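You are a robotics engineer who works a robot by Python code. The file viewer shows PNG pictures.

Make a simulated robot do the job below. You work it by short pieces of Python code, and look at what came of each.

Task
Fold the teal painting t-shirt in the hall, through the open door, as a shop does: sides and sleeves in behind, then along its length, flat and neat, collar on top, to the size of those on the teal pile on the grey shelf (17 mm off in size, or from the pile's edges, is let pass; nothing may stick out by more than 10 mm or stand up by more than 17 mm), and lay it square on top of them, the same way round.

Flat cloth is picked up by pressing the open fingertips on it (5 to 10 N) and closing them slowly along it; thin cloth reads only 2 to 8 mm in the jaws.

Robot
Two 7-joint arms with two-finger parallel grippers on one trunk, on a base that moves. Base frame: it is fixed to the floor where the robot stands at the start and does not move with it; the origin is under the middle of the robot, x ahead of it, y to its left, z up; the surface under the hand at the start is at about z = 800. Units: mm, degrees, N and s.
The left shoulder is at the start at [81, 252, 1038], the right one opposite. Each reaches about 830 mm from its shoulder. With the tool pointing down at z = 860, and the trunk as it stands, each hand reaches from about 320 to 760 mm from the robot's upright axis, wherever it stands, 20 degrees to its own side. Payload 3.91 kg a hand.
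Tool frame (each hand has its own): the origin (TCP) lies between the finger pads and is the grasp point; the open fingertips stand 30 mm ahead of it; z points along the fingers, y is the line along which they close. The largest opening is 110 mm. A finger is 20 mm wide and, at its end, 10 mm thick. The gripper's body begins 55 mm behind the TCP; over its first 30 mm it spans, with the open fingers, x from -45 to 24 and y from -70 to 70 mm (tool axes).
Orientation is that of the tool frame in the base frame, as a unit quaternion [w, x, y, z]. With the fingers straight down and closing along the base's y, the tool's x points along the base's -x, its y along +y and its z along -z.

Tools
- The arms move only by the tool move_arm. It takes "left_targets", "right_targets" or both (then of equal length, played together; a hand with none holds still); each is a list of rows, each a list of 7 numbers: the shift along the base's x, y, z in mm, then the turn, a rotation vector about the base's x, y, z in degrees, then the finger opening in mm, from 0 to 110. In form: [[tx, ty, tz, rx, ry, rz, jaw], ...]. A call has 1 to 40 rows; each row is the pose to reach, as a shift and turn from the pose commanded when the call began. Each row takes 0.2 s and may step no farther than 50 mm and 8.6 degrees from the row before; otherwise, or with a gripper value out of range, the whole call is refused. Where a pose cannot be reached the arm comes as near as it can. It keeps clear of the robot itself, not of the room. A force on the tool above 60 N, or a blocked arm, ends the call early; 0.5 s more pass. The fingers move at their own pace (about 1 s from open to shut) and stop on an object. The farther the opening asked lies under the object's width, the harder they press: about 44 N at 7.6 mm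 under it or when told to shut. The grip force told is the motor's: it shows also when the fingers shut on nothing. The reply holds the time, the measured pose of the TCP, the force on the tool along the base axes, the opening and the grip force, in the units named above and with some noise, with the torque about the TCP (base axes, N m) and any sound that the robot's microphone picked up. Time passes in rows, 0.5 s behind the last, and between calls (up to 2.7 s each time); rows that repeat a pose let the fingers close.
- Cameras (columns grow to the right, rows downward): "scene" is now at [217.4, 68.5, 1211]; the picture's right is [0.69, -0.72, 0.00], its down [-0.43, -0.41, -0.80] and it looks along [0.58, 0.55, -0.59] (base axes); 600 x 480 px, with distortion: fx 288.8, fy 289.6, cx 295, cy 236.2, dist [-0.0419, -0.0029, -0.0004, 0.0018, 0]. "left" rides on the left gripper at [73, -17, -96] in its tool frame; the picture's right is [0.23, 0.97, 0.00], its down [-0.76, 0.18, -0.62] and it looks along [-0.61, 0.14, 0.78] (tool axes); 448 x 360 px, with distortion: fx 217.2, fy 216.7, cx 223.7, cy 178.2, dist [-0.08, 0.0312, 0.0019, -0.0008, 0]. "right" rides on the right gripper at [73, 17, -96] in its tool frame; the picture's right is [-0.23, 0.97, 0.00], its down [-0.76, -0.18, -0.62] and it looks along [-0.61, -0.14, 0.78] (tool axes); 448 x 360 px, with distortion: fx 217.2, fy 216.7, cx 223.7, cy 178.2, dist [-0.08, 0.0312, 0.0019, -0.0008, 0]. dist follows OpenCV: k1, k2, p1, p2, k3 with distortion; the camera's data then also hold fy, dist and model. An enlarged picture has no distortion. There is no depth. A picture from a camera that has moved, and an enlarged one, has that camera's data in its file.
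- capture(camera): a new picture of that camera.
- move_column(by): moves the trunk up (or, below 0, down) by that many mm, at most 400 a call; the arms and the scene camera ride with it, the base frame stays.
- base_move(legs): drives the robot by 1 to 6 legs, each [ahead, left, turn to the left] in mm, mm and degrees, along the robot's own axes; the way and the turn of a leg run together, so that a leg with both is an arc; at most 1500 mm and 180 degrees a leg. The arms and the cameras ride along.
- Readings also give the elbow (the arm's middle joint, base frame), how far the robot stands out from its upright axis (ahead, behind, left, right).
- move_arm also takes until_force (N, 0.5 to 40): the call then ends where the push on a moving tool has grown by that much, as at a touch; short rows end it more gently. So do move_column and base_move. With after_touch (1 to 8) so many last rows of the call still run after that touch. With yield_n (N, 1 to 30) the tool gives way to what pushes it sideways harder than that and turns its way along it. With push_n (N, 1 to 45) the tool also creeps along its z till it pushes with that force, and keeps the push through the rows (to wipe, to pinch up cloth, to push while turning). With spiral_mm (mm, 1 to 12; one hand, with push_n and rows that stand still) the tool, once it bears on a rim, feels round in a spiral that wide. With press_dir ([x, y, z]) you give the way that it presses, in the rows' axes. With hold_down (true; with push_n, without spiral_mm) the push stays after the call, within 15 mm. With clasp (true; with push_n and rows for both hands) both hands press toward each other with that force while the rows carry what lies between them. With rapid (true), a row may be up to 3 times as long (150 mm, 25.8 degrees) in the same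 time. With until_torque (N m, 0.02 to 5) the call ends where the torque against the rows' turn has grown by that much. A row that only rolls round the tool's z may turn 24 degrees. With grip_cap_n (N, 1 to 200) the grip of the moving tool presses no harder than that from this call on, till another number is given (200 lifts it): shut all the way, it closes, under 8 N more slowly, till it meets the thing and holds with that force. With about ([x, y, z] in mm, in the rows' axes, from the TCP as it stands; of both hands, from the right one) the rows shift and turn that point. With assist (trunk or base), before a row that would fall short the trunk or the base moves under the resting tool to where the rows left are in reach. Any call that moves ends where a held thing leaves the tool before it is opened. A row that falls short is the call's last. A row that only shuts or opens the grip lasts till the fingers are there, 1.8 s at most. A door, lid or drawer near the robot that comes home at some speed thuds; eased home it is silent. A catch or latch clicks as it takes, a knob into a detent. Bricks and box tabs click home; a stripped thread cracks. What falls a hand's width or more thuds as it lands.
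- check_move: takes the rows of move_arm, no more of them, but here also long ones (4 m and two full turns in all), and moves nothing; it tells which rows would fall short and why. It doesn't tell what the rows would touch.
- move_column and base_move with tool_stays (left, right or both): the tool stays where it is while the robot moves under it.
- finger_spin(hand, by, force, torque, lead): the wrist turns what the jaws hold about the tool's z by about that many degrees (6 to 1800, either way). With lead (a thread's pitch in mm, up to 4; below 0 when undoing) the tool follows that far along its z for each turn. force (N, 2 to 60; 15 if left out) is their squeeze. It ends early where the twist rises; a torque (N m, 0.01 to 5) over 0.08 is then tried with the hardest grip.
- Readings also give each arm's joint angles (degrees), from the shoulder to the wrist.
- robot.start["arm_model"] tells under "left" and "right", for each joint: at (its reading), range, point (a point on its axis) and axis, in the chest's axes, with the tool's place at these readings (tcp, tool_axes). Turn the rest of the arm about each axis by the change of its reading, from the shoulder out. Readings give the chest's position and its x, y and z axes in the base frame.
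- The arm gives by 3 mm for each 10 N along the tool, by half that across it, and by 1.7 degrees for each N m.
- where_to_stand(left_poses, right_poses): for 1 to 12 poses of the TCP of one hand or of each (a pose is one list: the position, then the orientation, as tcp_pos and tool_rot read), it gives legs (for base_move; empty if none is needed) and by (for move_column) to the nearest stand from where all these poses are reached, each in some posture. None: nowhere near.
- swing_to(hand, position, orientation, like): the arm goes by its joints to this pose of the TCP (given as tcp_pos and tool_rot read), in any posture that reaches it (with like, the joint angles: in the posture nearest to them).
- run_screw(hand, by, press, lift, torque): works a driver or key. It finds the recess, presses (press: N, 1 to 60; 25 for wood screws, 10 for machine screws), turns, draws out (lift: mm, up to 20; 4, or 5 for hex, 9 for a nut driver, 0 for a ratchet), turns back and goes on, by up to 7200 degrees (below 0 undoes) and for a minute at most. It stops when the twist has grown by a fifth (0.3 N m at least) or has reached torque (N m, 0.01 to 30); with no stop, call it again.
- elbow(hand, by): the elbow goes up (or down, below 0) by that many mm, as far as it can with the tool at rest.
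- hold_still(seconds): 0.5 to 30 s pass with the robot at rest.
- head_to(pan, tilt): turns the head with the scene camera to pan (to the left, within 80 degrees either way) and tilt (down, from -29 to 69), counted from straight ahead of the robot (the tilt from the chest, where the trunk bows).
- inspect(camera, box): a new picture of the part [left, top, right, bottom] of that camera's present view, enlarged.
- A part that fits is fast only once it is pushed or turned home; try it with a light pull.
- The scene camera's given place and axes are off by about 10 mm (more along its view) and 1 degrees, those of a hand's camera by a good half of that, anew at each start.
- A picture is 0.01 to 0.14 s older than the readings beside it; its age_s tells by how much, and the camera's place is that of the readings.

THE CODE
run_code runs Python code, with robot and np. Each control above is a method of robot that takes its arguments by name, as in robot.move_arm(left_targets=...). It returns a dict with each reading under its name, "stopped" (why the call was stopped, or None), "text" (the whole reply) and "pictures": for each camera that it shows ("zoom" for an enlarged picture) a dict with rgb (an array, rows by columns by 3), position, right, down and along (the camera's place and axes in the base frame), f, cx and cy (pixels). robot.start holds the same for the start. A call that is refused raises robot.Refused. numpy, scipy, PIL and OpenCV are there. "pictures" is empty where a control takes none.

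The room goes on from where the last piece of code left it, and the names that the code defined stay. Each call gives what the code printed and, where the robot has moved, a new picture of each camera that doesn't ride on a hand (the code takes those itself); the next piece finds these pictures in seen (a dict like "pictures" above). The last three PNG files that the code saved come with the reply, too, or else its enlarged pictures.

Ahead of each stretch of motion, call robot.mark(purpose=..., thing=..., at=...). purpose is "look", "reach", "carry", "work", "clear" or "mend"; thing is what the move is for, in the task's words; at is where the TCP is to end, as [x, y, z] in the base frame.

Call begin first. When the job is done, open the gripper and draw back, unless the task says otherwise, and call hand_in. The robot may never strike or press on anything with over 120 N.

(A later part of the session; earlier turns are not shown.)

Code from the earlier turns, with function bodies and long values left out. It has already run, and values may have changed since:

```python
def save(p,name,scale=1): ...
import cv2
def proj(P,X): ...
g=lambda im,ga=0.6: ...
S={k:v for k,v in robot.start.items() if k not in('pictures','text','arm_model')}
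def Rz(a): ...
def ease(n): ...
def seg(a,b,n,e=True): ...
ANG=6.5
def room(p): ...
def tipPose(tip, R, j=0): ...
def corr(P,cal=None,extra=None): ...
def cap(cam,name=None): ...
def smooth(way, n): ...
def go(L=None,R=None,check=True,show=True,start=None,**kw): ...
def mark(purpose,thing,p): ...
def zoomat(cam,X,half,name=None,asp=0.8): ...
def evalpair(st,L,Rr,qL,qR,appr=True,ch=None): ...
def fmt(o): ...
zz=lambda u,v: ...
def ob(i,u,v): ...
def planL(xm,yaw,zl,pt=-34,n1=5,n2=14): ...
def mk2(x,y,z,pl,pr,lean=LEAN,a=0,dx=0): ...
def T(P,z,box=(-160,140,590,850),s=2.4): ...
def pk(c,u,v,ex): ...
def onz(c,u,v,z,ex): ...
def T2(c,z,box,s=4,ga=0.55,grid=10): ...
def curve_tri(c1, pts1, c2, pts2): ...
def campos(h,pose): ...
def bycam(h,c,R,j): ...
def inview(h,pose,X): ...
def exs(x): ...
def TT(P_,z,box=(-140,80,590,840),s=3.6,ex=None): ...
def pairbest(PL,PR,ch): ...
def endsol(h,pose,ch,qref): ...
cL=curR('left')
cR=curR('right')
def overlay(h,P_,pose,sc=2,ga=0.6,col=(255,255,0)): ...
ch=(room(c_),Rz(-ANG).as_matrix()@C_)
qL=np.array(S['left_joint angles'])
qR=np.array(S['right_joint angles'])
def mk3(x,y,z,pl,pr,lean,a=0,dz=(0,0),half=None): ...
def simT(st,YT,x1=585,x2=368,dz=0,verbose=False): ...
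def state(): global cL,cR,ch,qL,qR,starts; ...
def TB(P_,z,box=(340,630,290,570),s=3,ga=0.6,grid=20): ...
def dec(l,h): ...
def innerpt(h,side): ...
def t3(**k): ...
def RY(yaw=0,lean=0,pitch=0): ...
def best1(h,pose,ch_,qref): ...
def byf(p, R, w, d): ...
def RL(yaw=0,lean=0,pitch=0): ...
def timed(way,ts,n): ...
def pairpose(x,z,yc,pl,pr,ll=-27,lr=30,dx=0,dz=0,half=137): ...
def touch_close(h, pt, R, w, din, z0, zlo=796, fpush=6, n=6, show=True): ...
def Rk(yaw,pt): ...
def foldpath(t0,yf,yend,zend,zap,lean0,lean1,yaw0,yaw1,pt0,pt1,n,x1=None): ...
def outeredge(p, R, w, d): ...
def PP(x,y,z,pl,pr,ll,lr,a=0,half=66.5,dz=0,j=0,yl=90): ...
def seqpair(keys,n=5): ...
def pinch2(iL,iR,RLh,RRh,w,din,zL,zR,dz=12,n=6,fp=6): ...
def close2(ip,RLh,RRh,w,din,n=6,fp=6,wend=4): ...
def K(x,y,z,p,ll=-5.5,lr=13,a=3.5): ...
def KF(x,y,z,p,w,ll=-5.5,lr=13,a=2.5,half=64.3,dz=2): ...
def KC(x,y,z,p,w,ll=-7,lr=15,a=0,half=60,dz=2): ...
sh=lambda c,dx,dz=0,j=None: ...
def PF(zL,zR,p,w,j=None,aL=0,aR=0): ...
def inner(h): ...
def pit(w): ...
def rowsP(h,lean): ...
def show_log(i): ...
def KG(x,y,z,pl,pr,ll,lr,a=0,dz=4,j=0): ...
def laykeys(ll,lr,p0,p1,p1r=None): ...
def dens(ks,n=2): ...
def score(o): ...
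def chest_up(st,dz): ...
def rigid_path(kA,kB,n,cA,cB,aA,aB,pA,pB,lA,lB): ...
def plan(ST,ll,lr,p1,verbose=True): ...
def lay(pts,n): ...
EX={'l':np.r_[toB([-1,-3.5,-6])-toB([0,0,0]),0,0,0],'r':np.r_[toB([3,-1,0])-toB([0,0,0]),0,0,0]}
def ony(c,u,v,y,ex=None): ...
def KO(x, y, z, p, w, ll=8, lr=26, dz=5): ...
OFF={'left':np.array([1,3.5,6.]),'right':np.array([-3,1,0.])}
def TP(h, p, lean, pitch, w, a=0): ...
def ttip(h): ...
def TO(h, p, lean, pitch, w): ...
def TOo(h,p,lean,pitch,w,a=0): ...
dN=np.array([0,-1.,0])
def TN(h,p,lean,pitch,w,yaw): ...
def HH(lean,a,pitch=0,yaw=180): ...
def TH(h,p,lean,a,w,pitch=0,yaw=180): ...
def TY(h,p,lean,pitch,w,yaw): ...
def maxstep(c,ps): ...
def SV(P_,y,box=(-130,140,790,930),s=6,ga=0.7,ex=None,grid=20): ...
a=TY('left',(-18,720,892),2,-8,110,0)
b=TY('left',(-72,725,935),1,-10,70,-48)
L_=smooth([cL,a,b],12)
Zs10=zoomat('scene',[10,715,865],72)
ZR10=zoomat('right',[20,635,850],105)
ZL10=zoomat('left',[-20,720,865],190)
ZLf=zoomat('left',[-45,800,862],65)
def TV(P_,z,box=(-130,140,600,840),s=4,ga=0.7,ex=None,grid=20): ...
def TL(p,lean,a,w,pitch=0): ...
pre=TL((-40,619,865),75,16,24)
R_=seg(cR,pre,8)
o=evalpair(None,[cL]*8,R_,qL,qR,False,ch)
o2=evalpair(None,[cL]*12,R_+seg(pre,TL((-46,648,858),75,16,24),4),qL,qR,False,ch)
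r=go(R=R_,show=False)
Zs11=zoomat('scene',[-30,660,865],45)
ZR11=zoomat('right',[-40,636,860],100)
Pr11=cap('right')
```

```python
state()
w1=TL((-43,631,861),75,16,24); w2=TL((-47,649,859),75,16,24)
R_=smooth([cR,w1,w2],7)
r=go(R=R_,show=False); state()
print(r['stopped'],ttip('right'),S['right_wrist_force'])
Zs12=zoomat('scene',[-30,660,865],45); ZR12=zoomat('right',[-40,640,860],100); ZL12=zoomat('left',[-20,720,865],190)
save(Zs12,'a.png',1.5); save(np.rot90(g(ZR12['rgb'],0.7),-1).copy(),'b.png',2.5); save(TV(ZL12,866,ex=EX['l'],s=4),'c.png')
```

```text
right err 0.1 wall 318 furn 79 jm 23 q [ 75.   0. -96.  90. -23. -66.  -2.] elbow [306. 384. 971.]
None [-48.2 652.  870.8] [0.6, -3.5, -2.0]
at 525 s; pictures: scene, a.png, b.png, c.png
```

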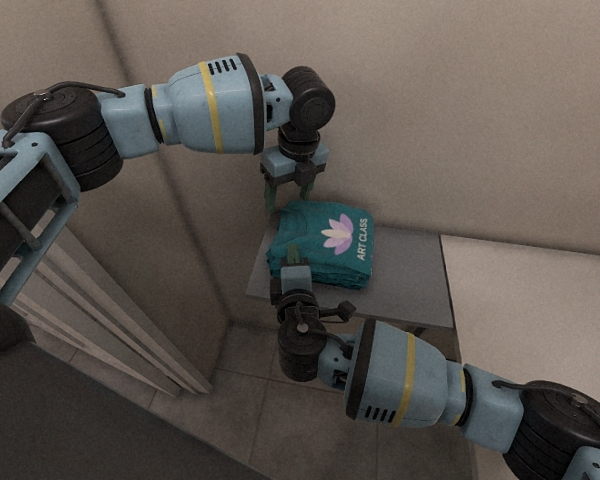

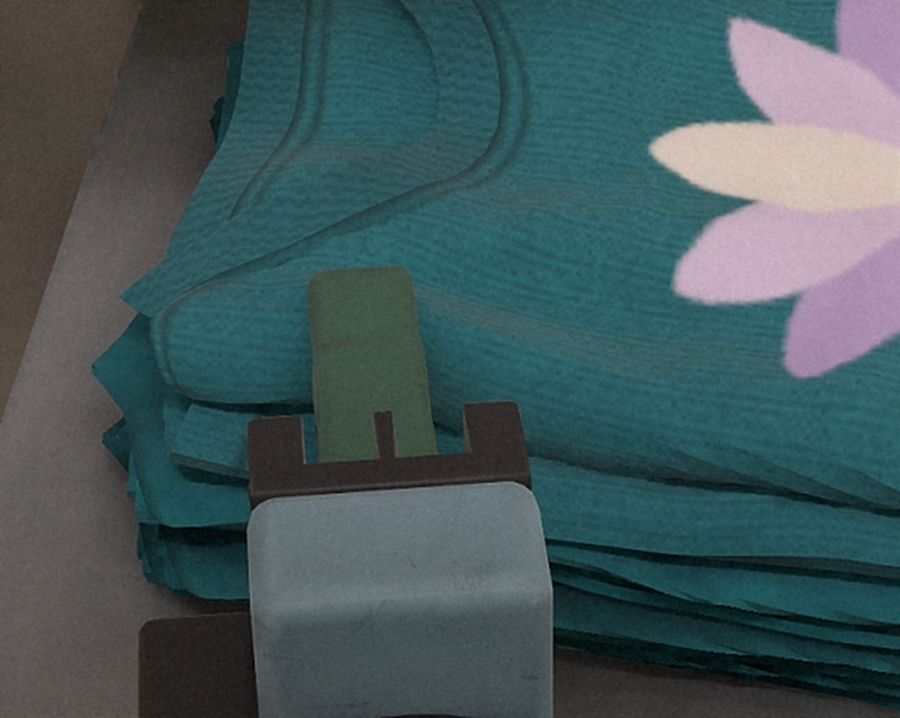

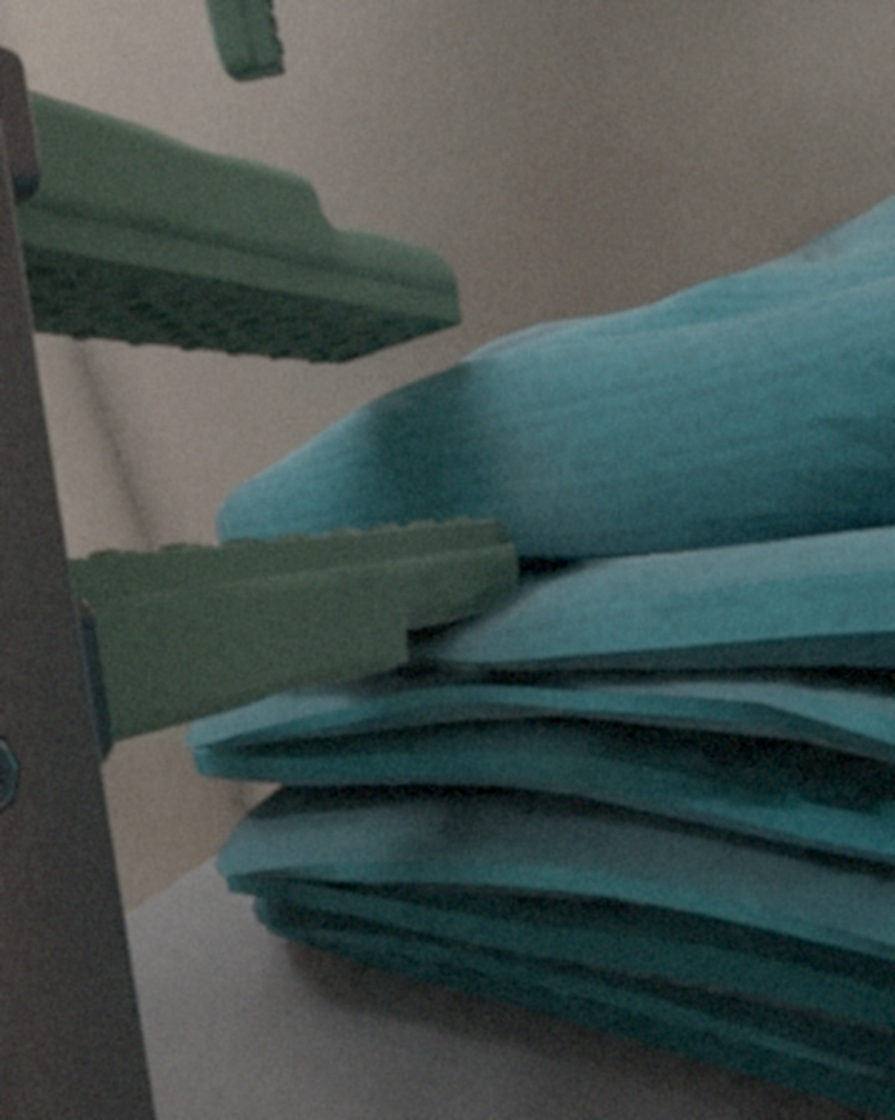

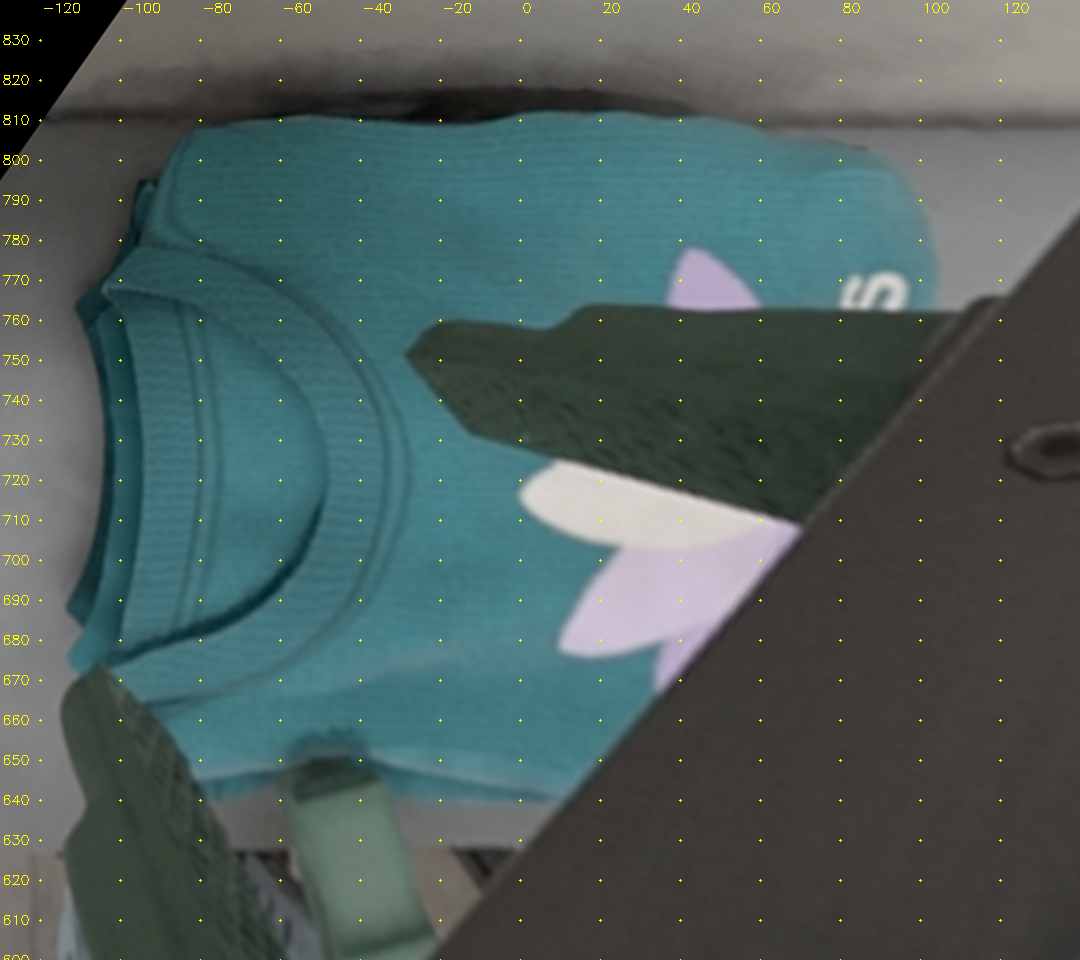

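```python
state()
w3=TL((-47,649,858.5),50,14,29)
R_=[TL((-47,649,859-0.5*t),75-25*t,16-2*t,24+5*min(1,2*t)) for t in ease(6)]
o=evalpair(None,[cL]*6,R_,qL,qR,False,ch); print(fmt(o),maxstep(cR,R_))
assert o['pair']>15
mark('mend','teal t-shirt (top layer, near edge)',w3[0])
r=go(R=R_,show=False); state()
print(r['stopped'],ttip('right'),S['right_wrist_force'])
Zs13=zoomat('scene',[-30,660,865],45); ZR13=zoomat('right',[-45,650,865],90); ZL13=zoomat('left',[-45,665,870],70)
save(Zs13,'a.png',1.5); save(np.rot90(g(ZR13['rgb'],0.7),-1).copy(),'b.png',2.5); save(g(ZL13['rgb'],0.7),'c.png',2.5)
```

```text
l err 0 jm 20 wall 23 furn 228 body 226 | r err 0 jm 19 wall 169 furn 87 body 167 | pair 59 (np.float64(3.90336072638101), np.float64(5.224961976505969))
  right err 0.0 wall 271 furn 87 jm 19 q [ 81.  -4. -87.  87.  12. -73. -20.] elbow [ 285.  410. 1008.]
None [-49.4 658.2 869.9] [0.6, -2.2, -1.9]
at 527 s; pictures: scene, a.png, b.png, c.png
```

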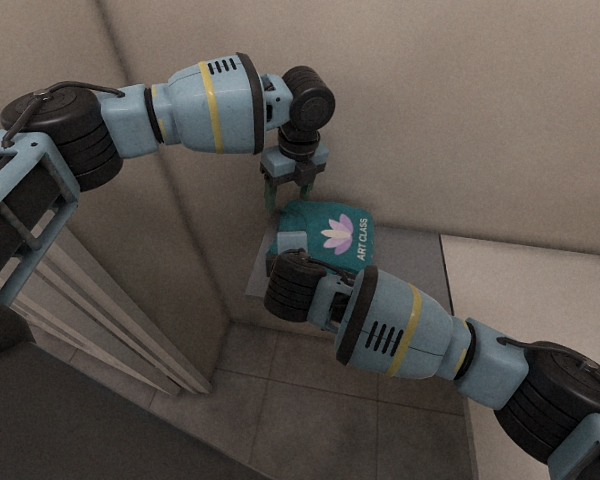

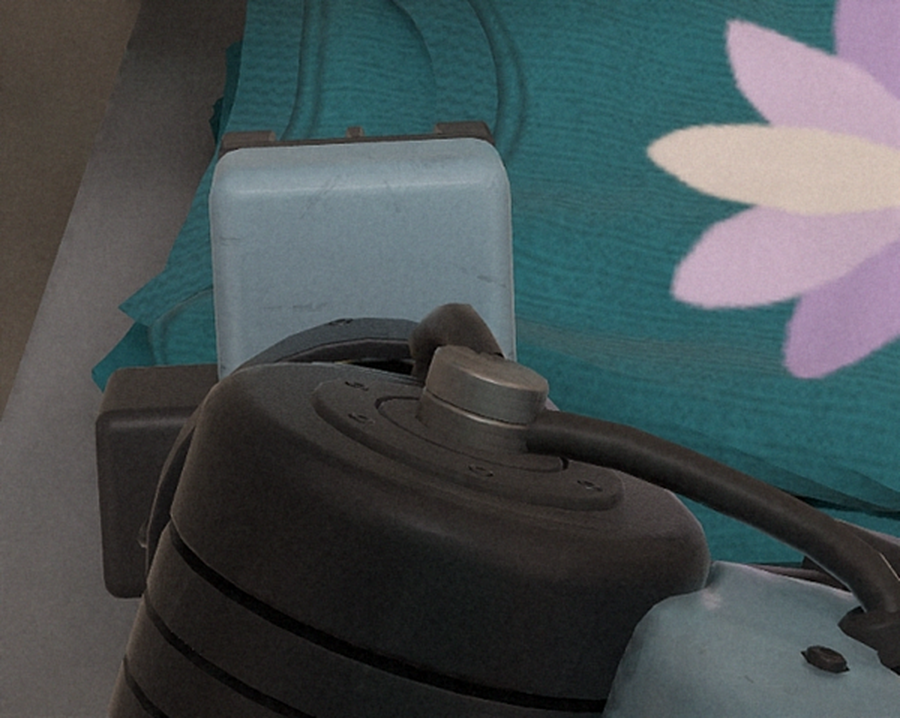

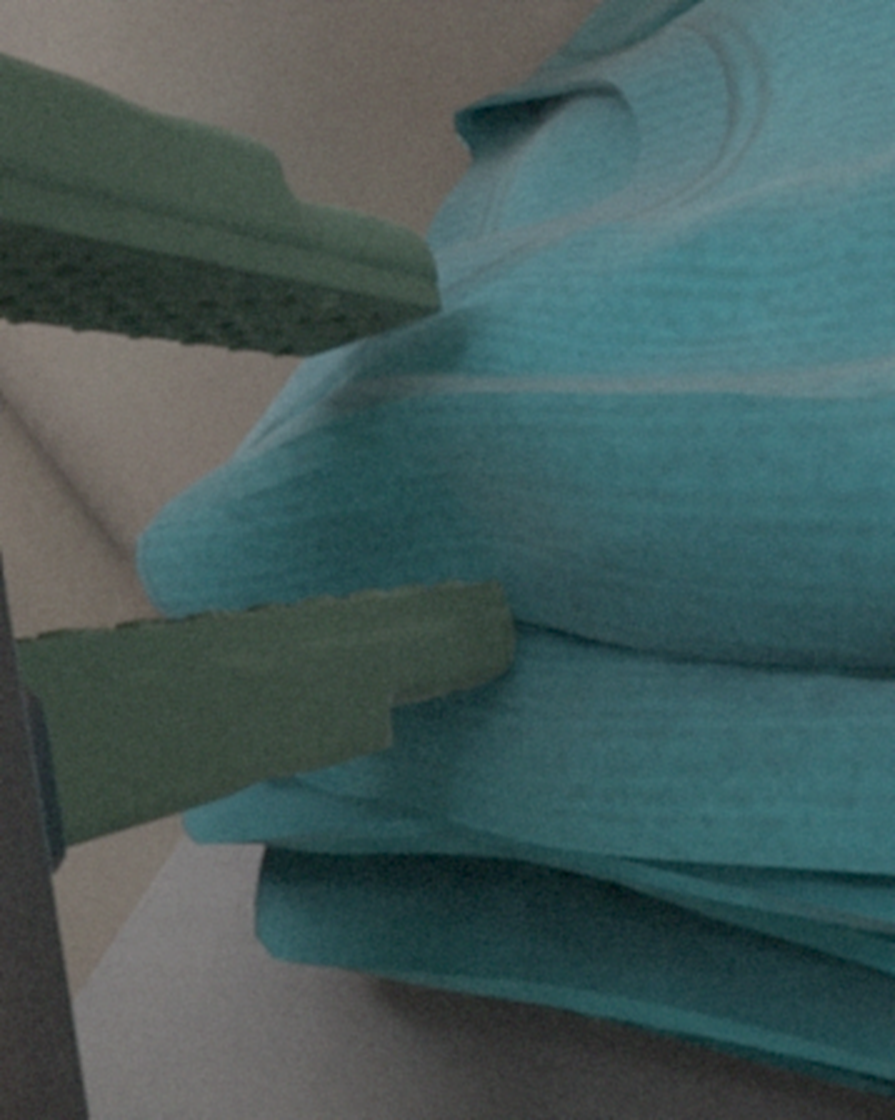

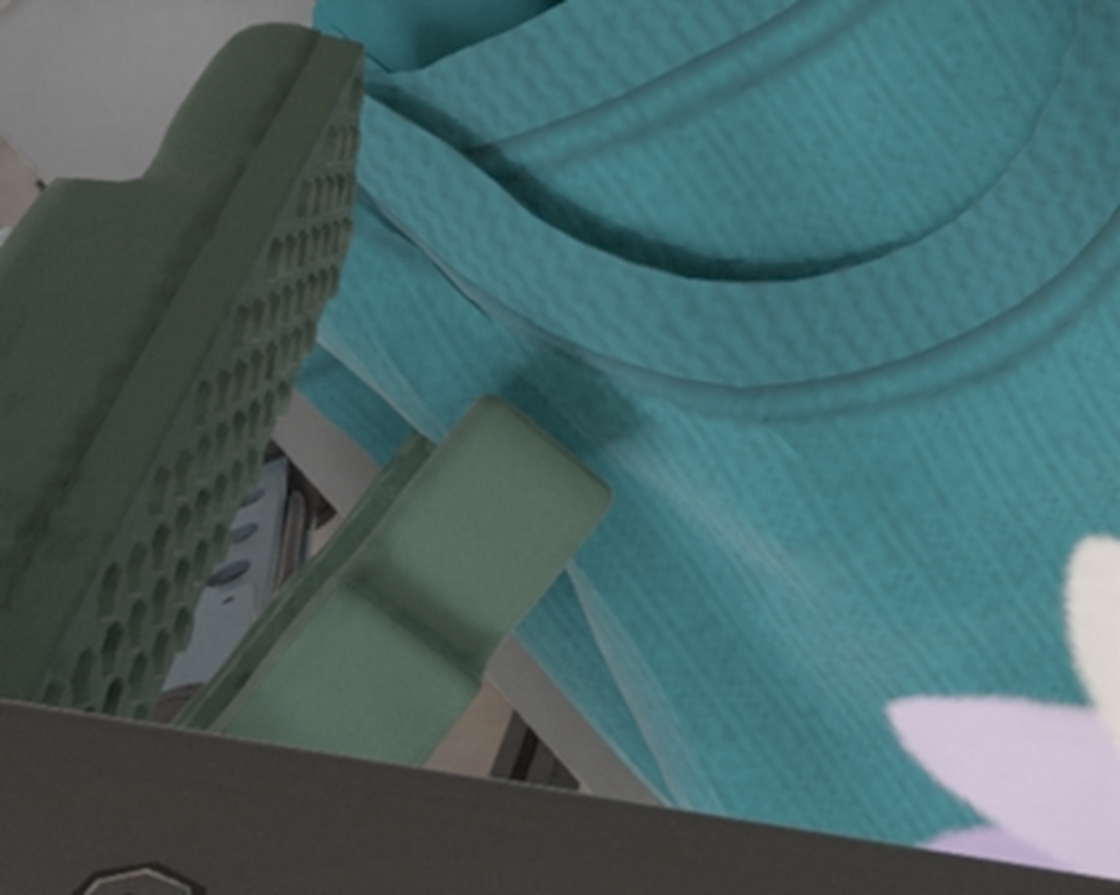

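```python
state()
def TC(p,lean,a,w,pitch=0): return tipPose(np.array(p,float)+OFF['right'],HH(lean,a,pitch),w)
c0=np.array([-49.3,658.2,869.6]); c1=np.array([-49.3,658.5,864.5])
R_=[TC(c0+(c1-c0)*t,50-5*t,14,w) for t,w in((0.4,27),(0.75,20),(1,13))]+[TC(c1,45,14,0)]*5
r=go(R=R_,show=False); state()
print(r['stopped'],ttip('right'),S['right_wrist_force'],[ (k,v) for k,v in S.items() if 'open' in k or 'grip' in k])
ZR14=zoomat('right',[-45,650,865],90); ZL14=zoomat('left',[-45,665,870],70); ZL14b=zoomat('left',[-20,720,865],190)
save(TV(ZL14b,866,ex=EX['l'],s=4),'a.png'); save(np.rot90(g(ZR14['rgb'],0.7),-1).copy(),'b.png',2.5); save(g(ZL14['rgb'],0.7),'c.png',2.5)
```

```text
right err 0.2 wall 258 furn 123 jm 17 q [ 83.  -6. -86.  85.  19. -74. -23.] elbow [ 279.  414. 1014.]
None [-48.7 658.9 864.4] [0.4, -2.4, -1.5] []
at 529 s; pictures: scene, a.png, b.png, c.png
```

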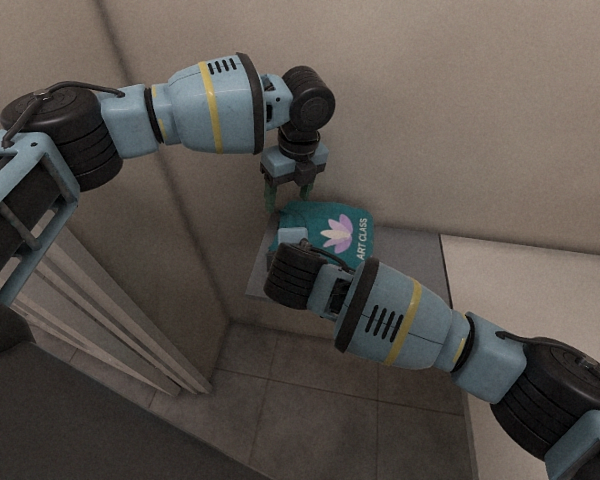

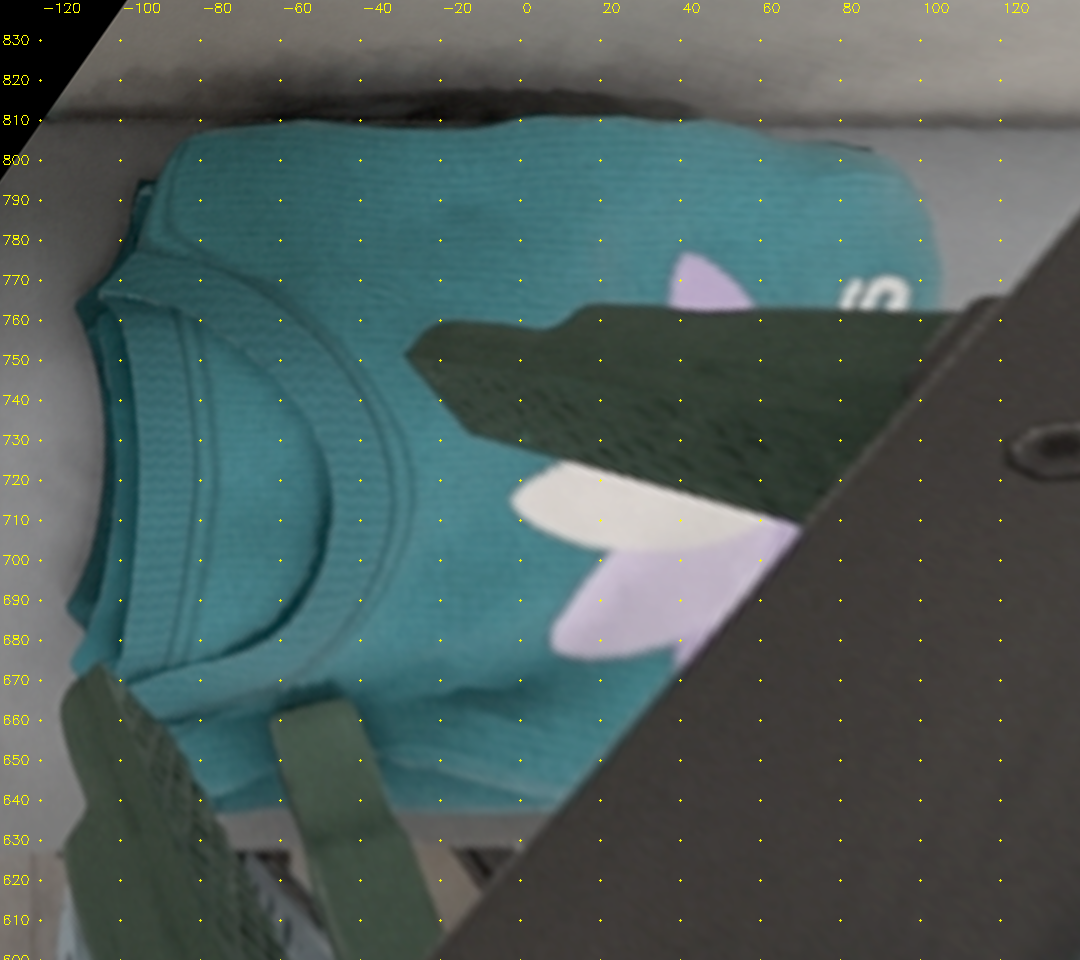

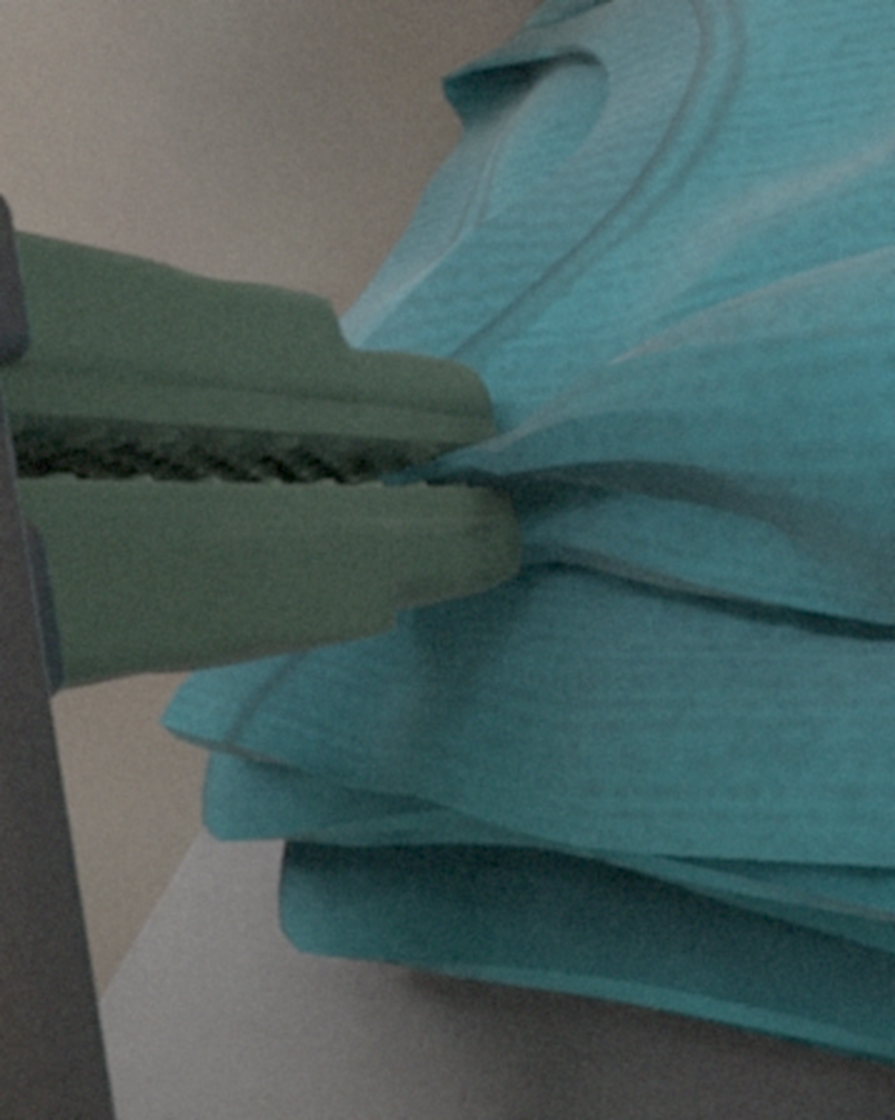

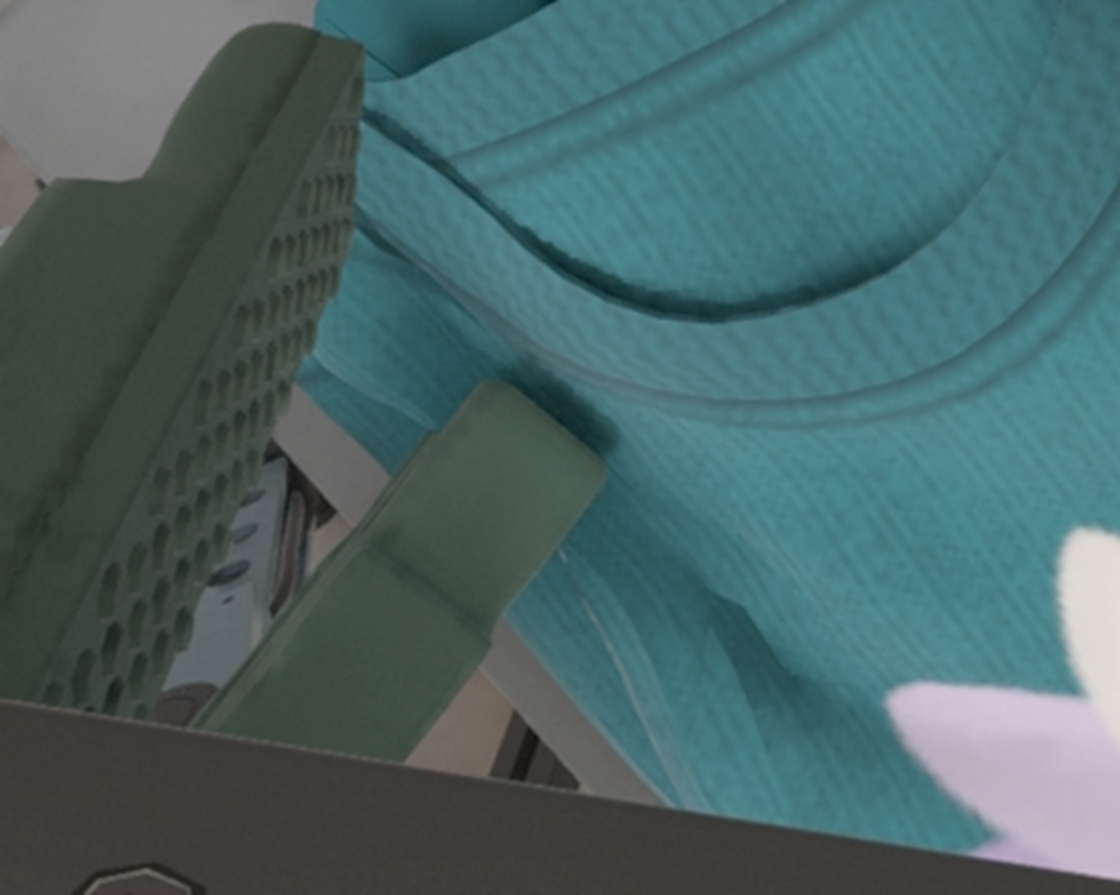

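```python
state()
print([l for l in r['text'].split('\n') if 'right' in l and ('open' in l or 'grip' in l or 'jaw' in l)])
c2=np.array([-47,641,866.])
b=TC(c2,62,12,0); m=TC((c1+c2)/2+[0,0,3],53,13,0)
mark('work','teal t-shirt (draw the top layer flush)',b[0])
R_=smooth([(cR[0],cR[1],0),m,b],7)
r=go(R=R_,show=False); state()
print(r['stopped'],ttip('right'),S['right_wrist_force'])
ZR15=zoomat('right',[-40,645,865],100); ZL15b=zoomat('left',[-20,720,865],190); Zs15=zoomat('scene',[10,715,865],72)
save(TV(ZL15b,866,ex=EX['l'],s=4),'a.png'); save(np.rot90(g(ZR15['rgb'],0.7),-1).copy(),'b.png',2.5); save(Zs15,'c.png',1.5)
```

```text
[]
  right err 0.2 wall 265 furn 97 jm 18 q [ 77.  -2. -93.  92.  -6. -74.  -9.] elbow [293. 395. 984.]
None [-47.7 640.6 865.8] [0.4, -2.6, -2.1]
at 532 s; pictures: scene, a.png, b.png, c.png
```

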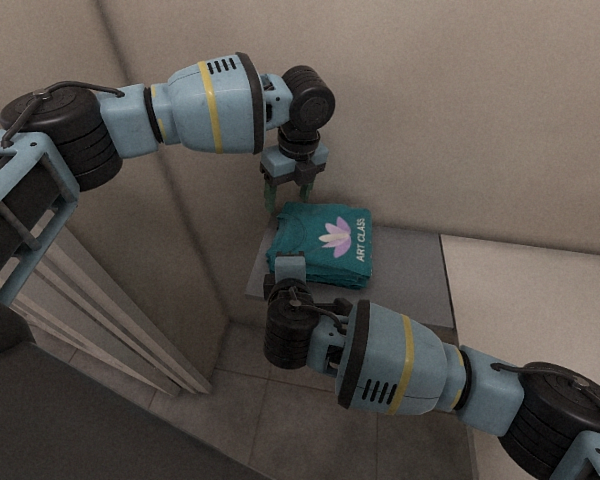

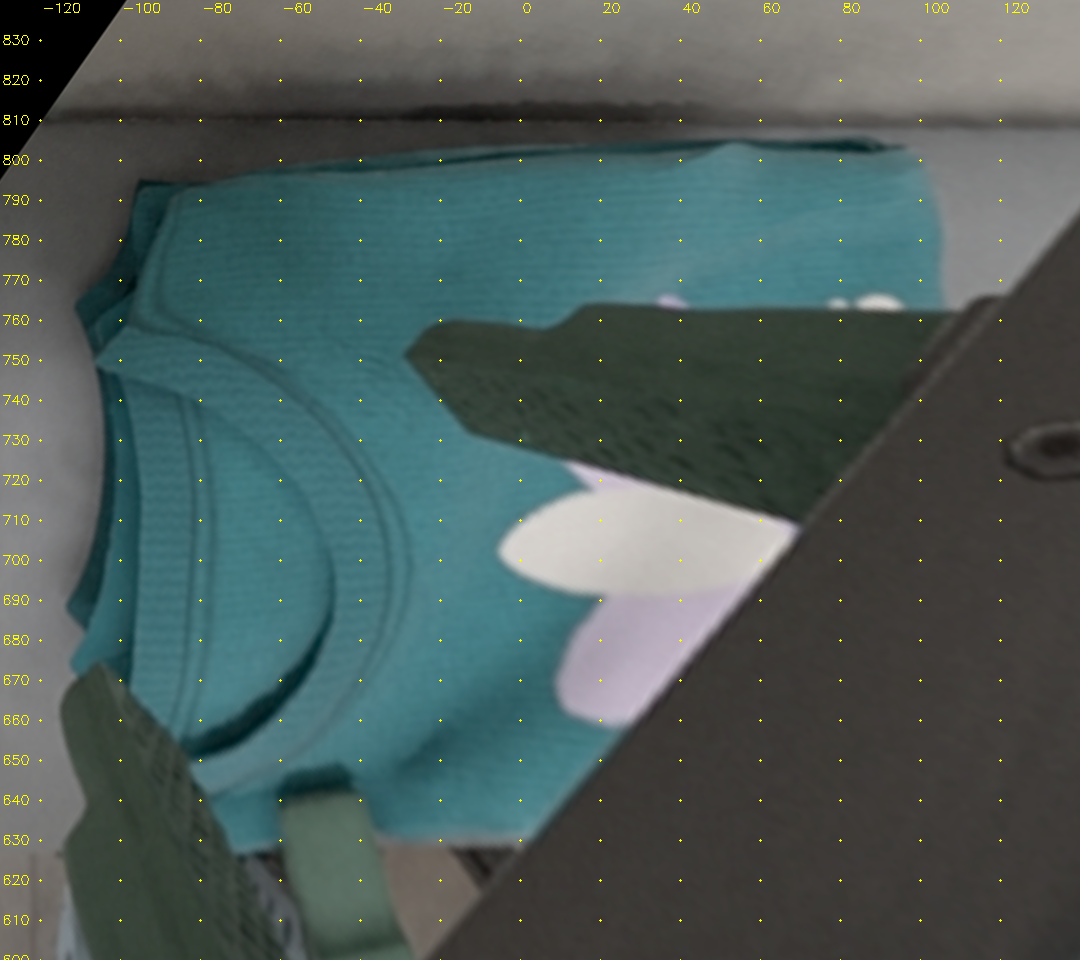

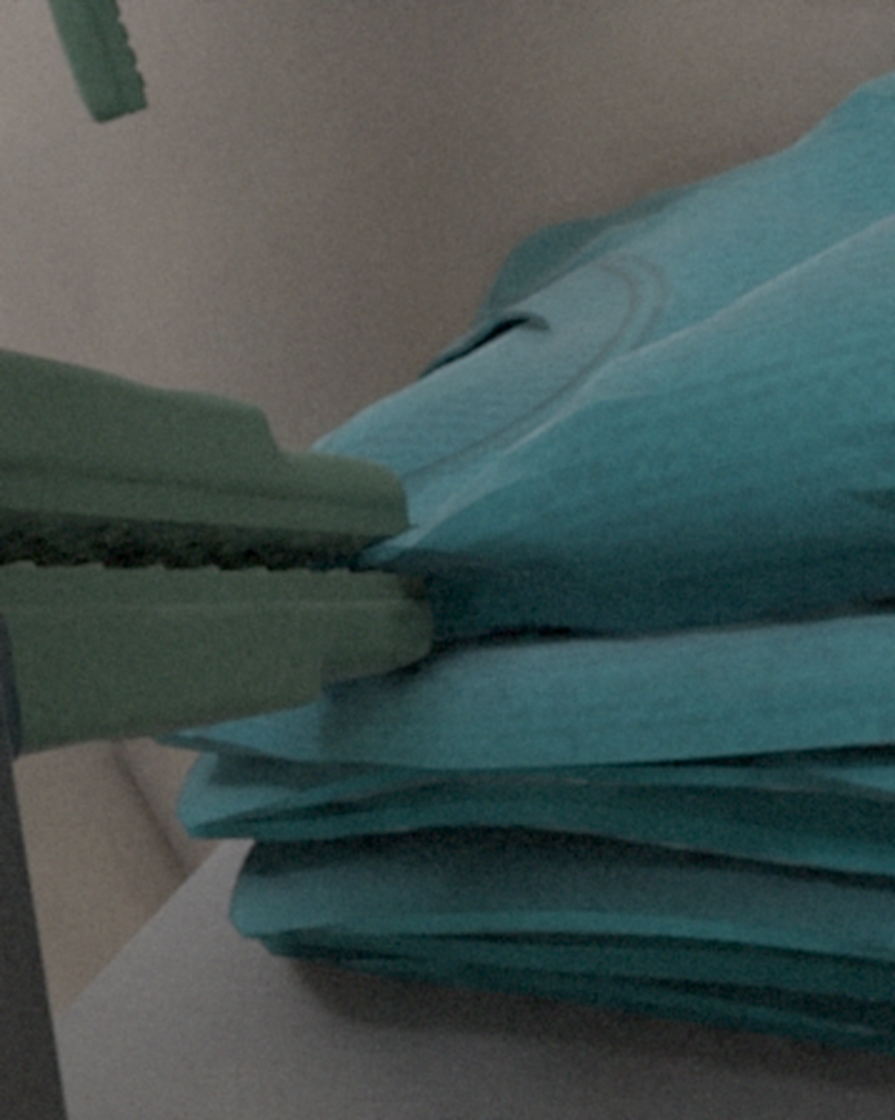

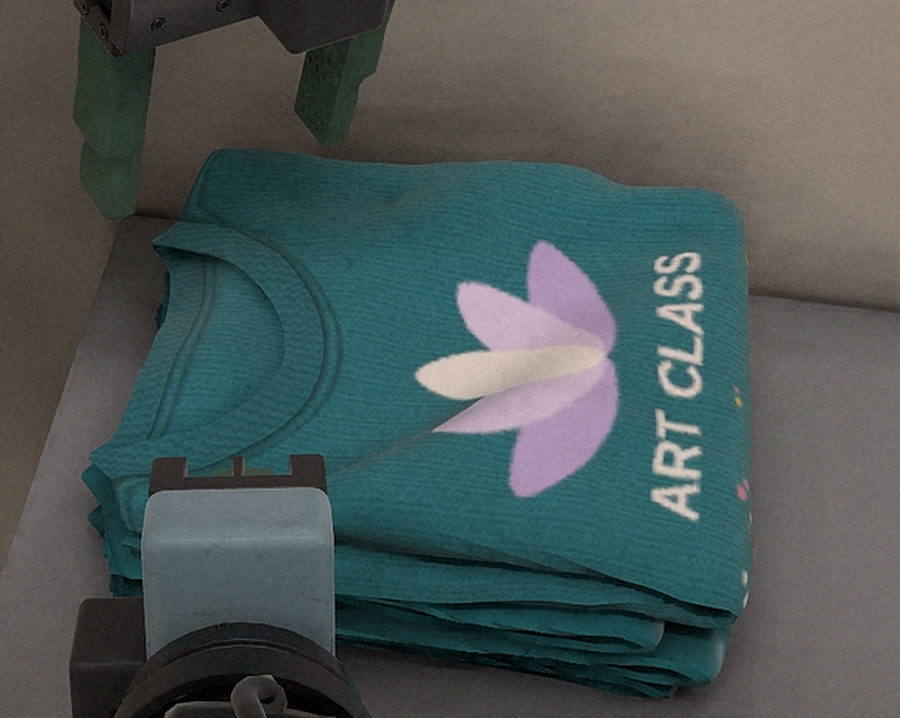

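```python
state()
e0=TC((-46,643,864.5),62,12,0)
p0=np.array([-46,643,864.5])
o1=TL(p0+[0,-0.5,-1],62,12,8); o2=TL(p0+[0,-1,-1.5],62,12,15); 
back=TL((-5,585,880),68,20,24)
mark('clear','teal t-shirt',back[0])
R_=[e0,o1,o2,o2]+smooth([o2,TL(p0+[3,-20,7],64,13,18),back],8)
r=go(R=R_,show=False); state()
print(r['stopped'],ttip('right'),S['right_wrist_force'])
ZR16=zoomat('right',[0,635,850],115); ZL16=zoomat('left',[-20,720,865],190); Zs16=zoomat('scene',[10,715,865],72); Pr16=cap('right')
save(TV(ZL16,866,ex=EX['l'],s=4),'a.png'); save(SV(ZR16,636),'b.png'); save(Zs16,'c.png',1.5); print(np.round(room(np.array(Pr16['position']))))
```

```text
right err 0.2 wall 310 furn 98 jm 20 q [ 79.  11. -97. 112. -13. -74.  -8.] elbow [368. 384. 987.]
None [ -6.3 588.7 891.6] [0.5, -3.1, -2.3]
[101. 499. 924.]
at 535 s; pictures: scene, a.png, b.png, c.png
```

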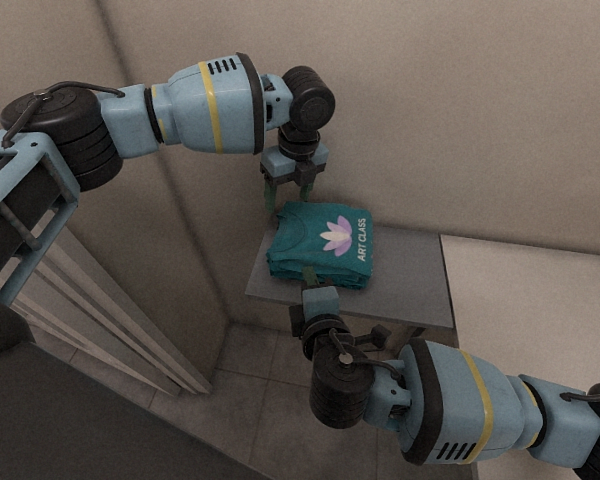

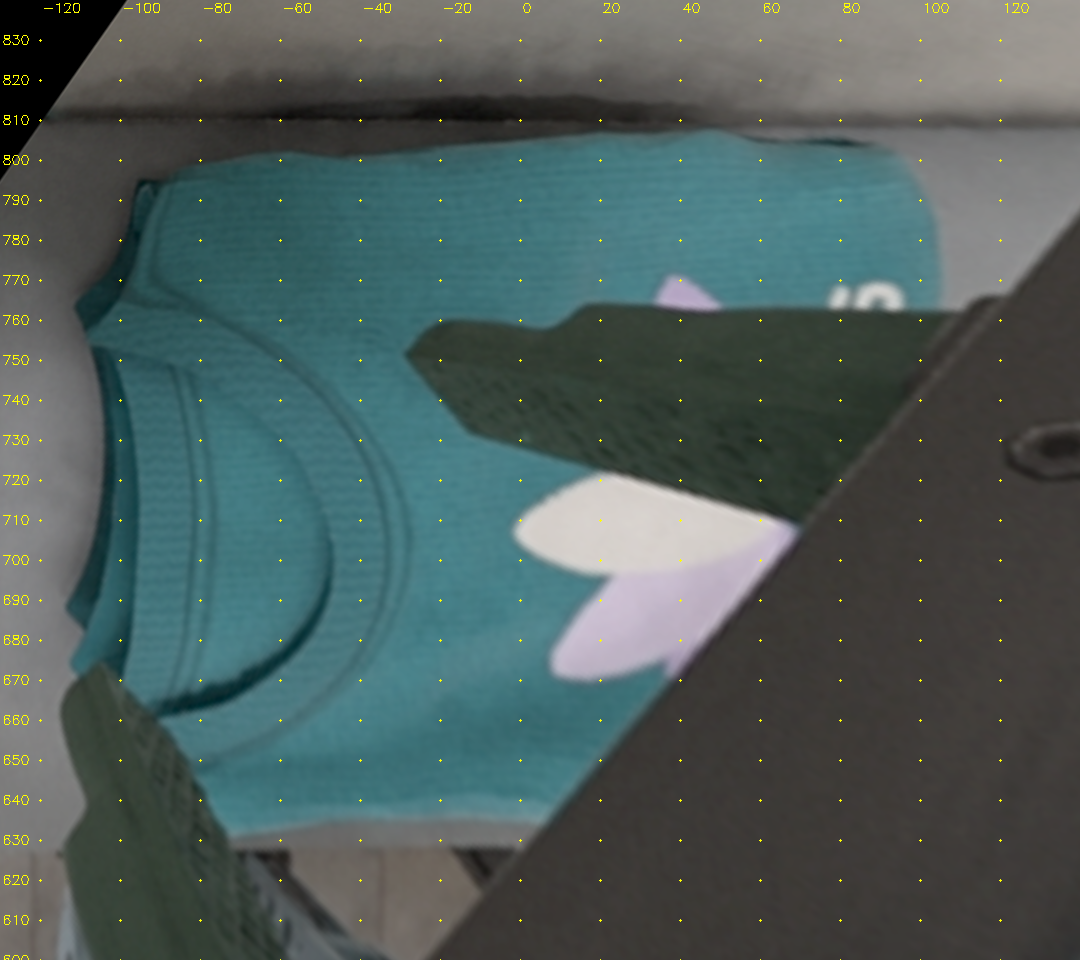

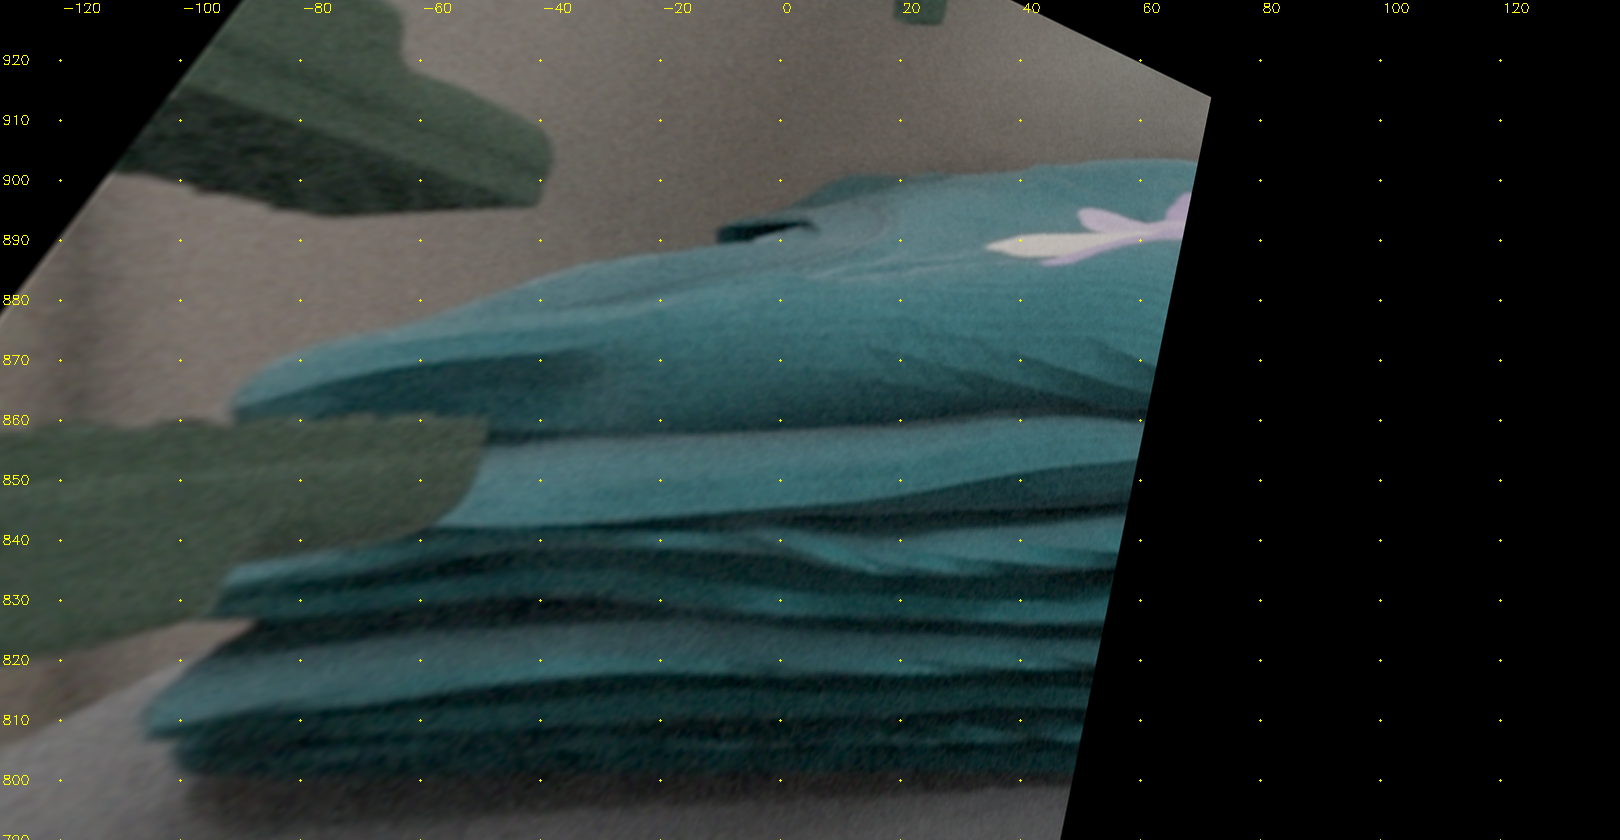

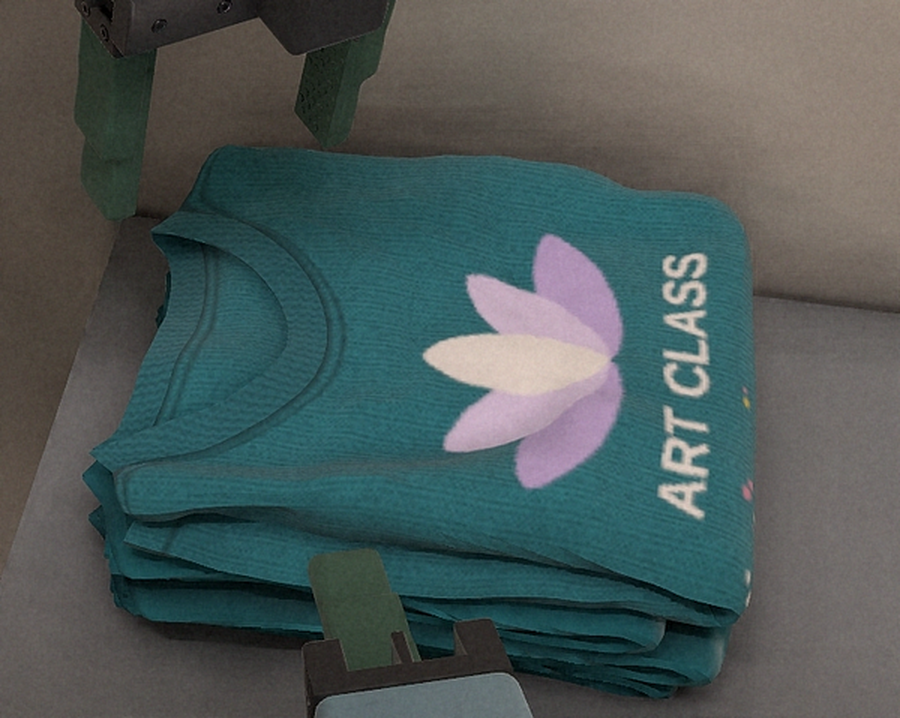

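```python
state()
a=TY('left',(-22,711,897),2,-8,110,0); b=TY('left',(-22,711,851),2,-8,110,0)
m=TY('left',(-35,714,922),2,-8,105,-10)
L_=smooth([cL,m,a],11); o=evalpair(None,L_+[b],[cR]*12,qL,qR,False,ch); print(fmt(o),maxstep(cL,L_))
assert o['pair']>20 and o['left']['wall']>15
mark('work','teal t-shirt (press it flat)',b[0])
r=go(L=L_,show=False); state()
r=go(L=seg(cL,b,6,False),show=False,until_force=6); state()
print(r['stopped'],ttip('left'),S['left_wrist_force'])
Zs17=zoomat('scene',[10,715,865],72); ZR17=zoomat('right',[0,635,850],115); ZL17=zoomat('left',[-30,720,865],220)
save(Zs17,'a.png',1.5); save(SV(ZR17,636),'b.png'); save(g(ZL17['rgb'],0.7),'c.png',2.5)
```

```text
l err 0 jm 20 wall 27 furn 153 body 217 | r err 0 jm 32 wall 241 furn 99 body 139 | pair 70 (np.float64(11.578405548386305), np.float64(5.575831834659739))
  left err 0.1 wall 39 furn 196 jm 20 q [108.  24. -93.  78.  82. -91. -25.] elbow [-255.  551. 1151.]
  left err 0.1 wall 60 furn 153 jm 25 q [104.  23. -94.  76.  79. -87. -25.] elbow [-251.  550. 1127.]
None [-22.1 711.2 853.1] [0.0, -0.3, 4.5]
at 540 s; pictures: scene, a.png, b.png, c.png
```

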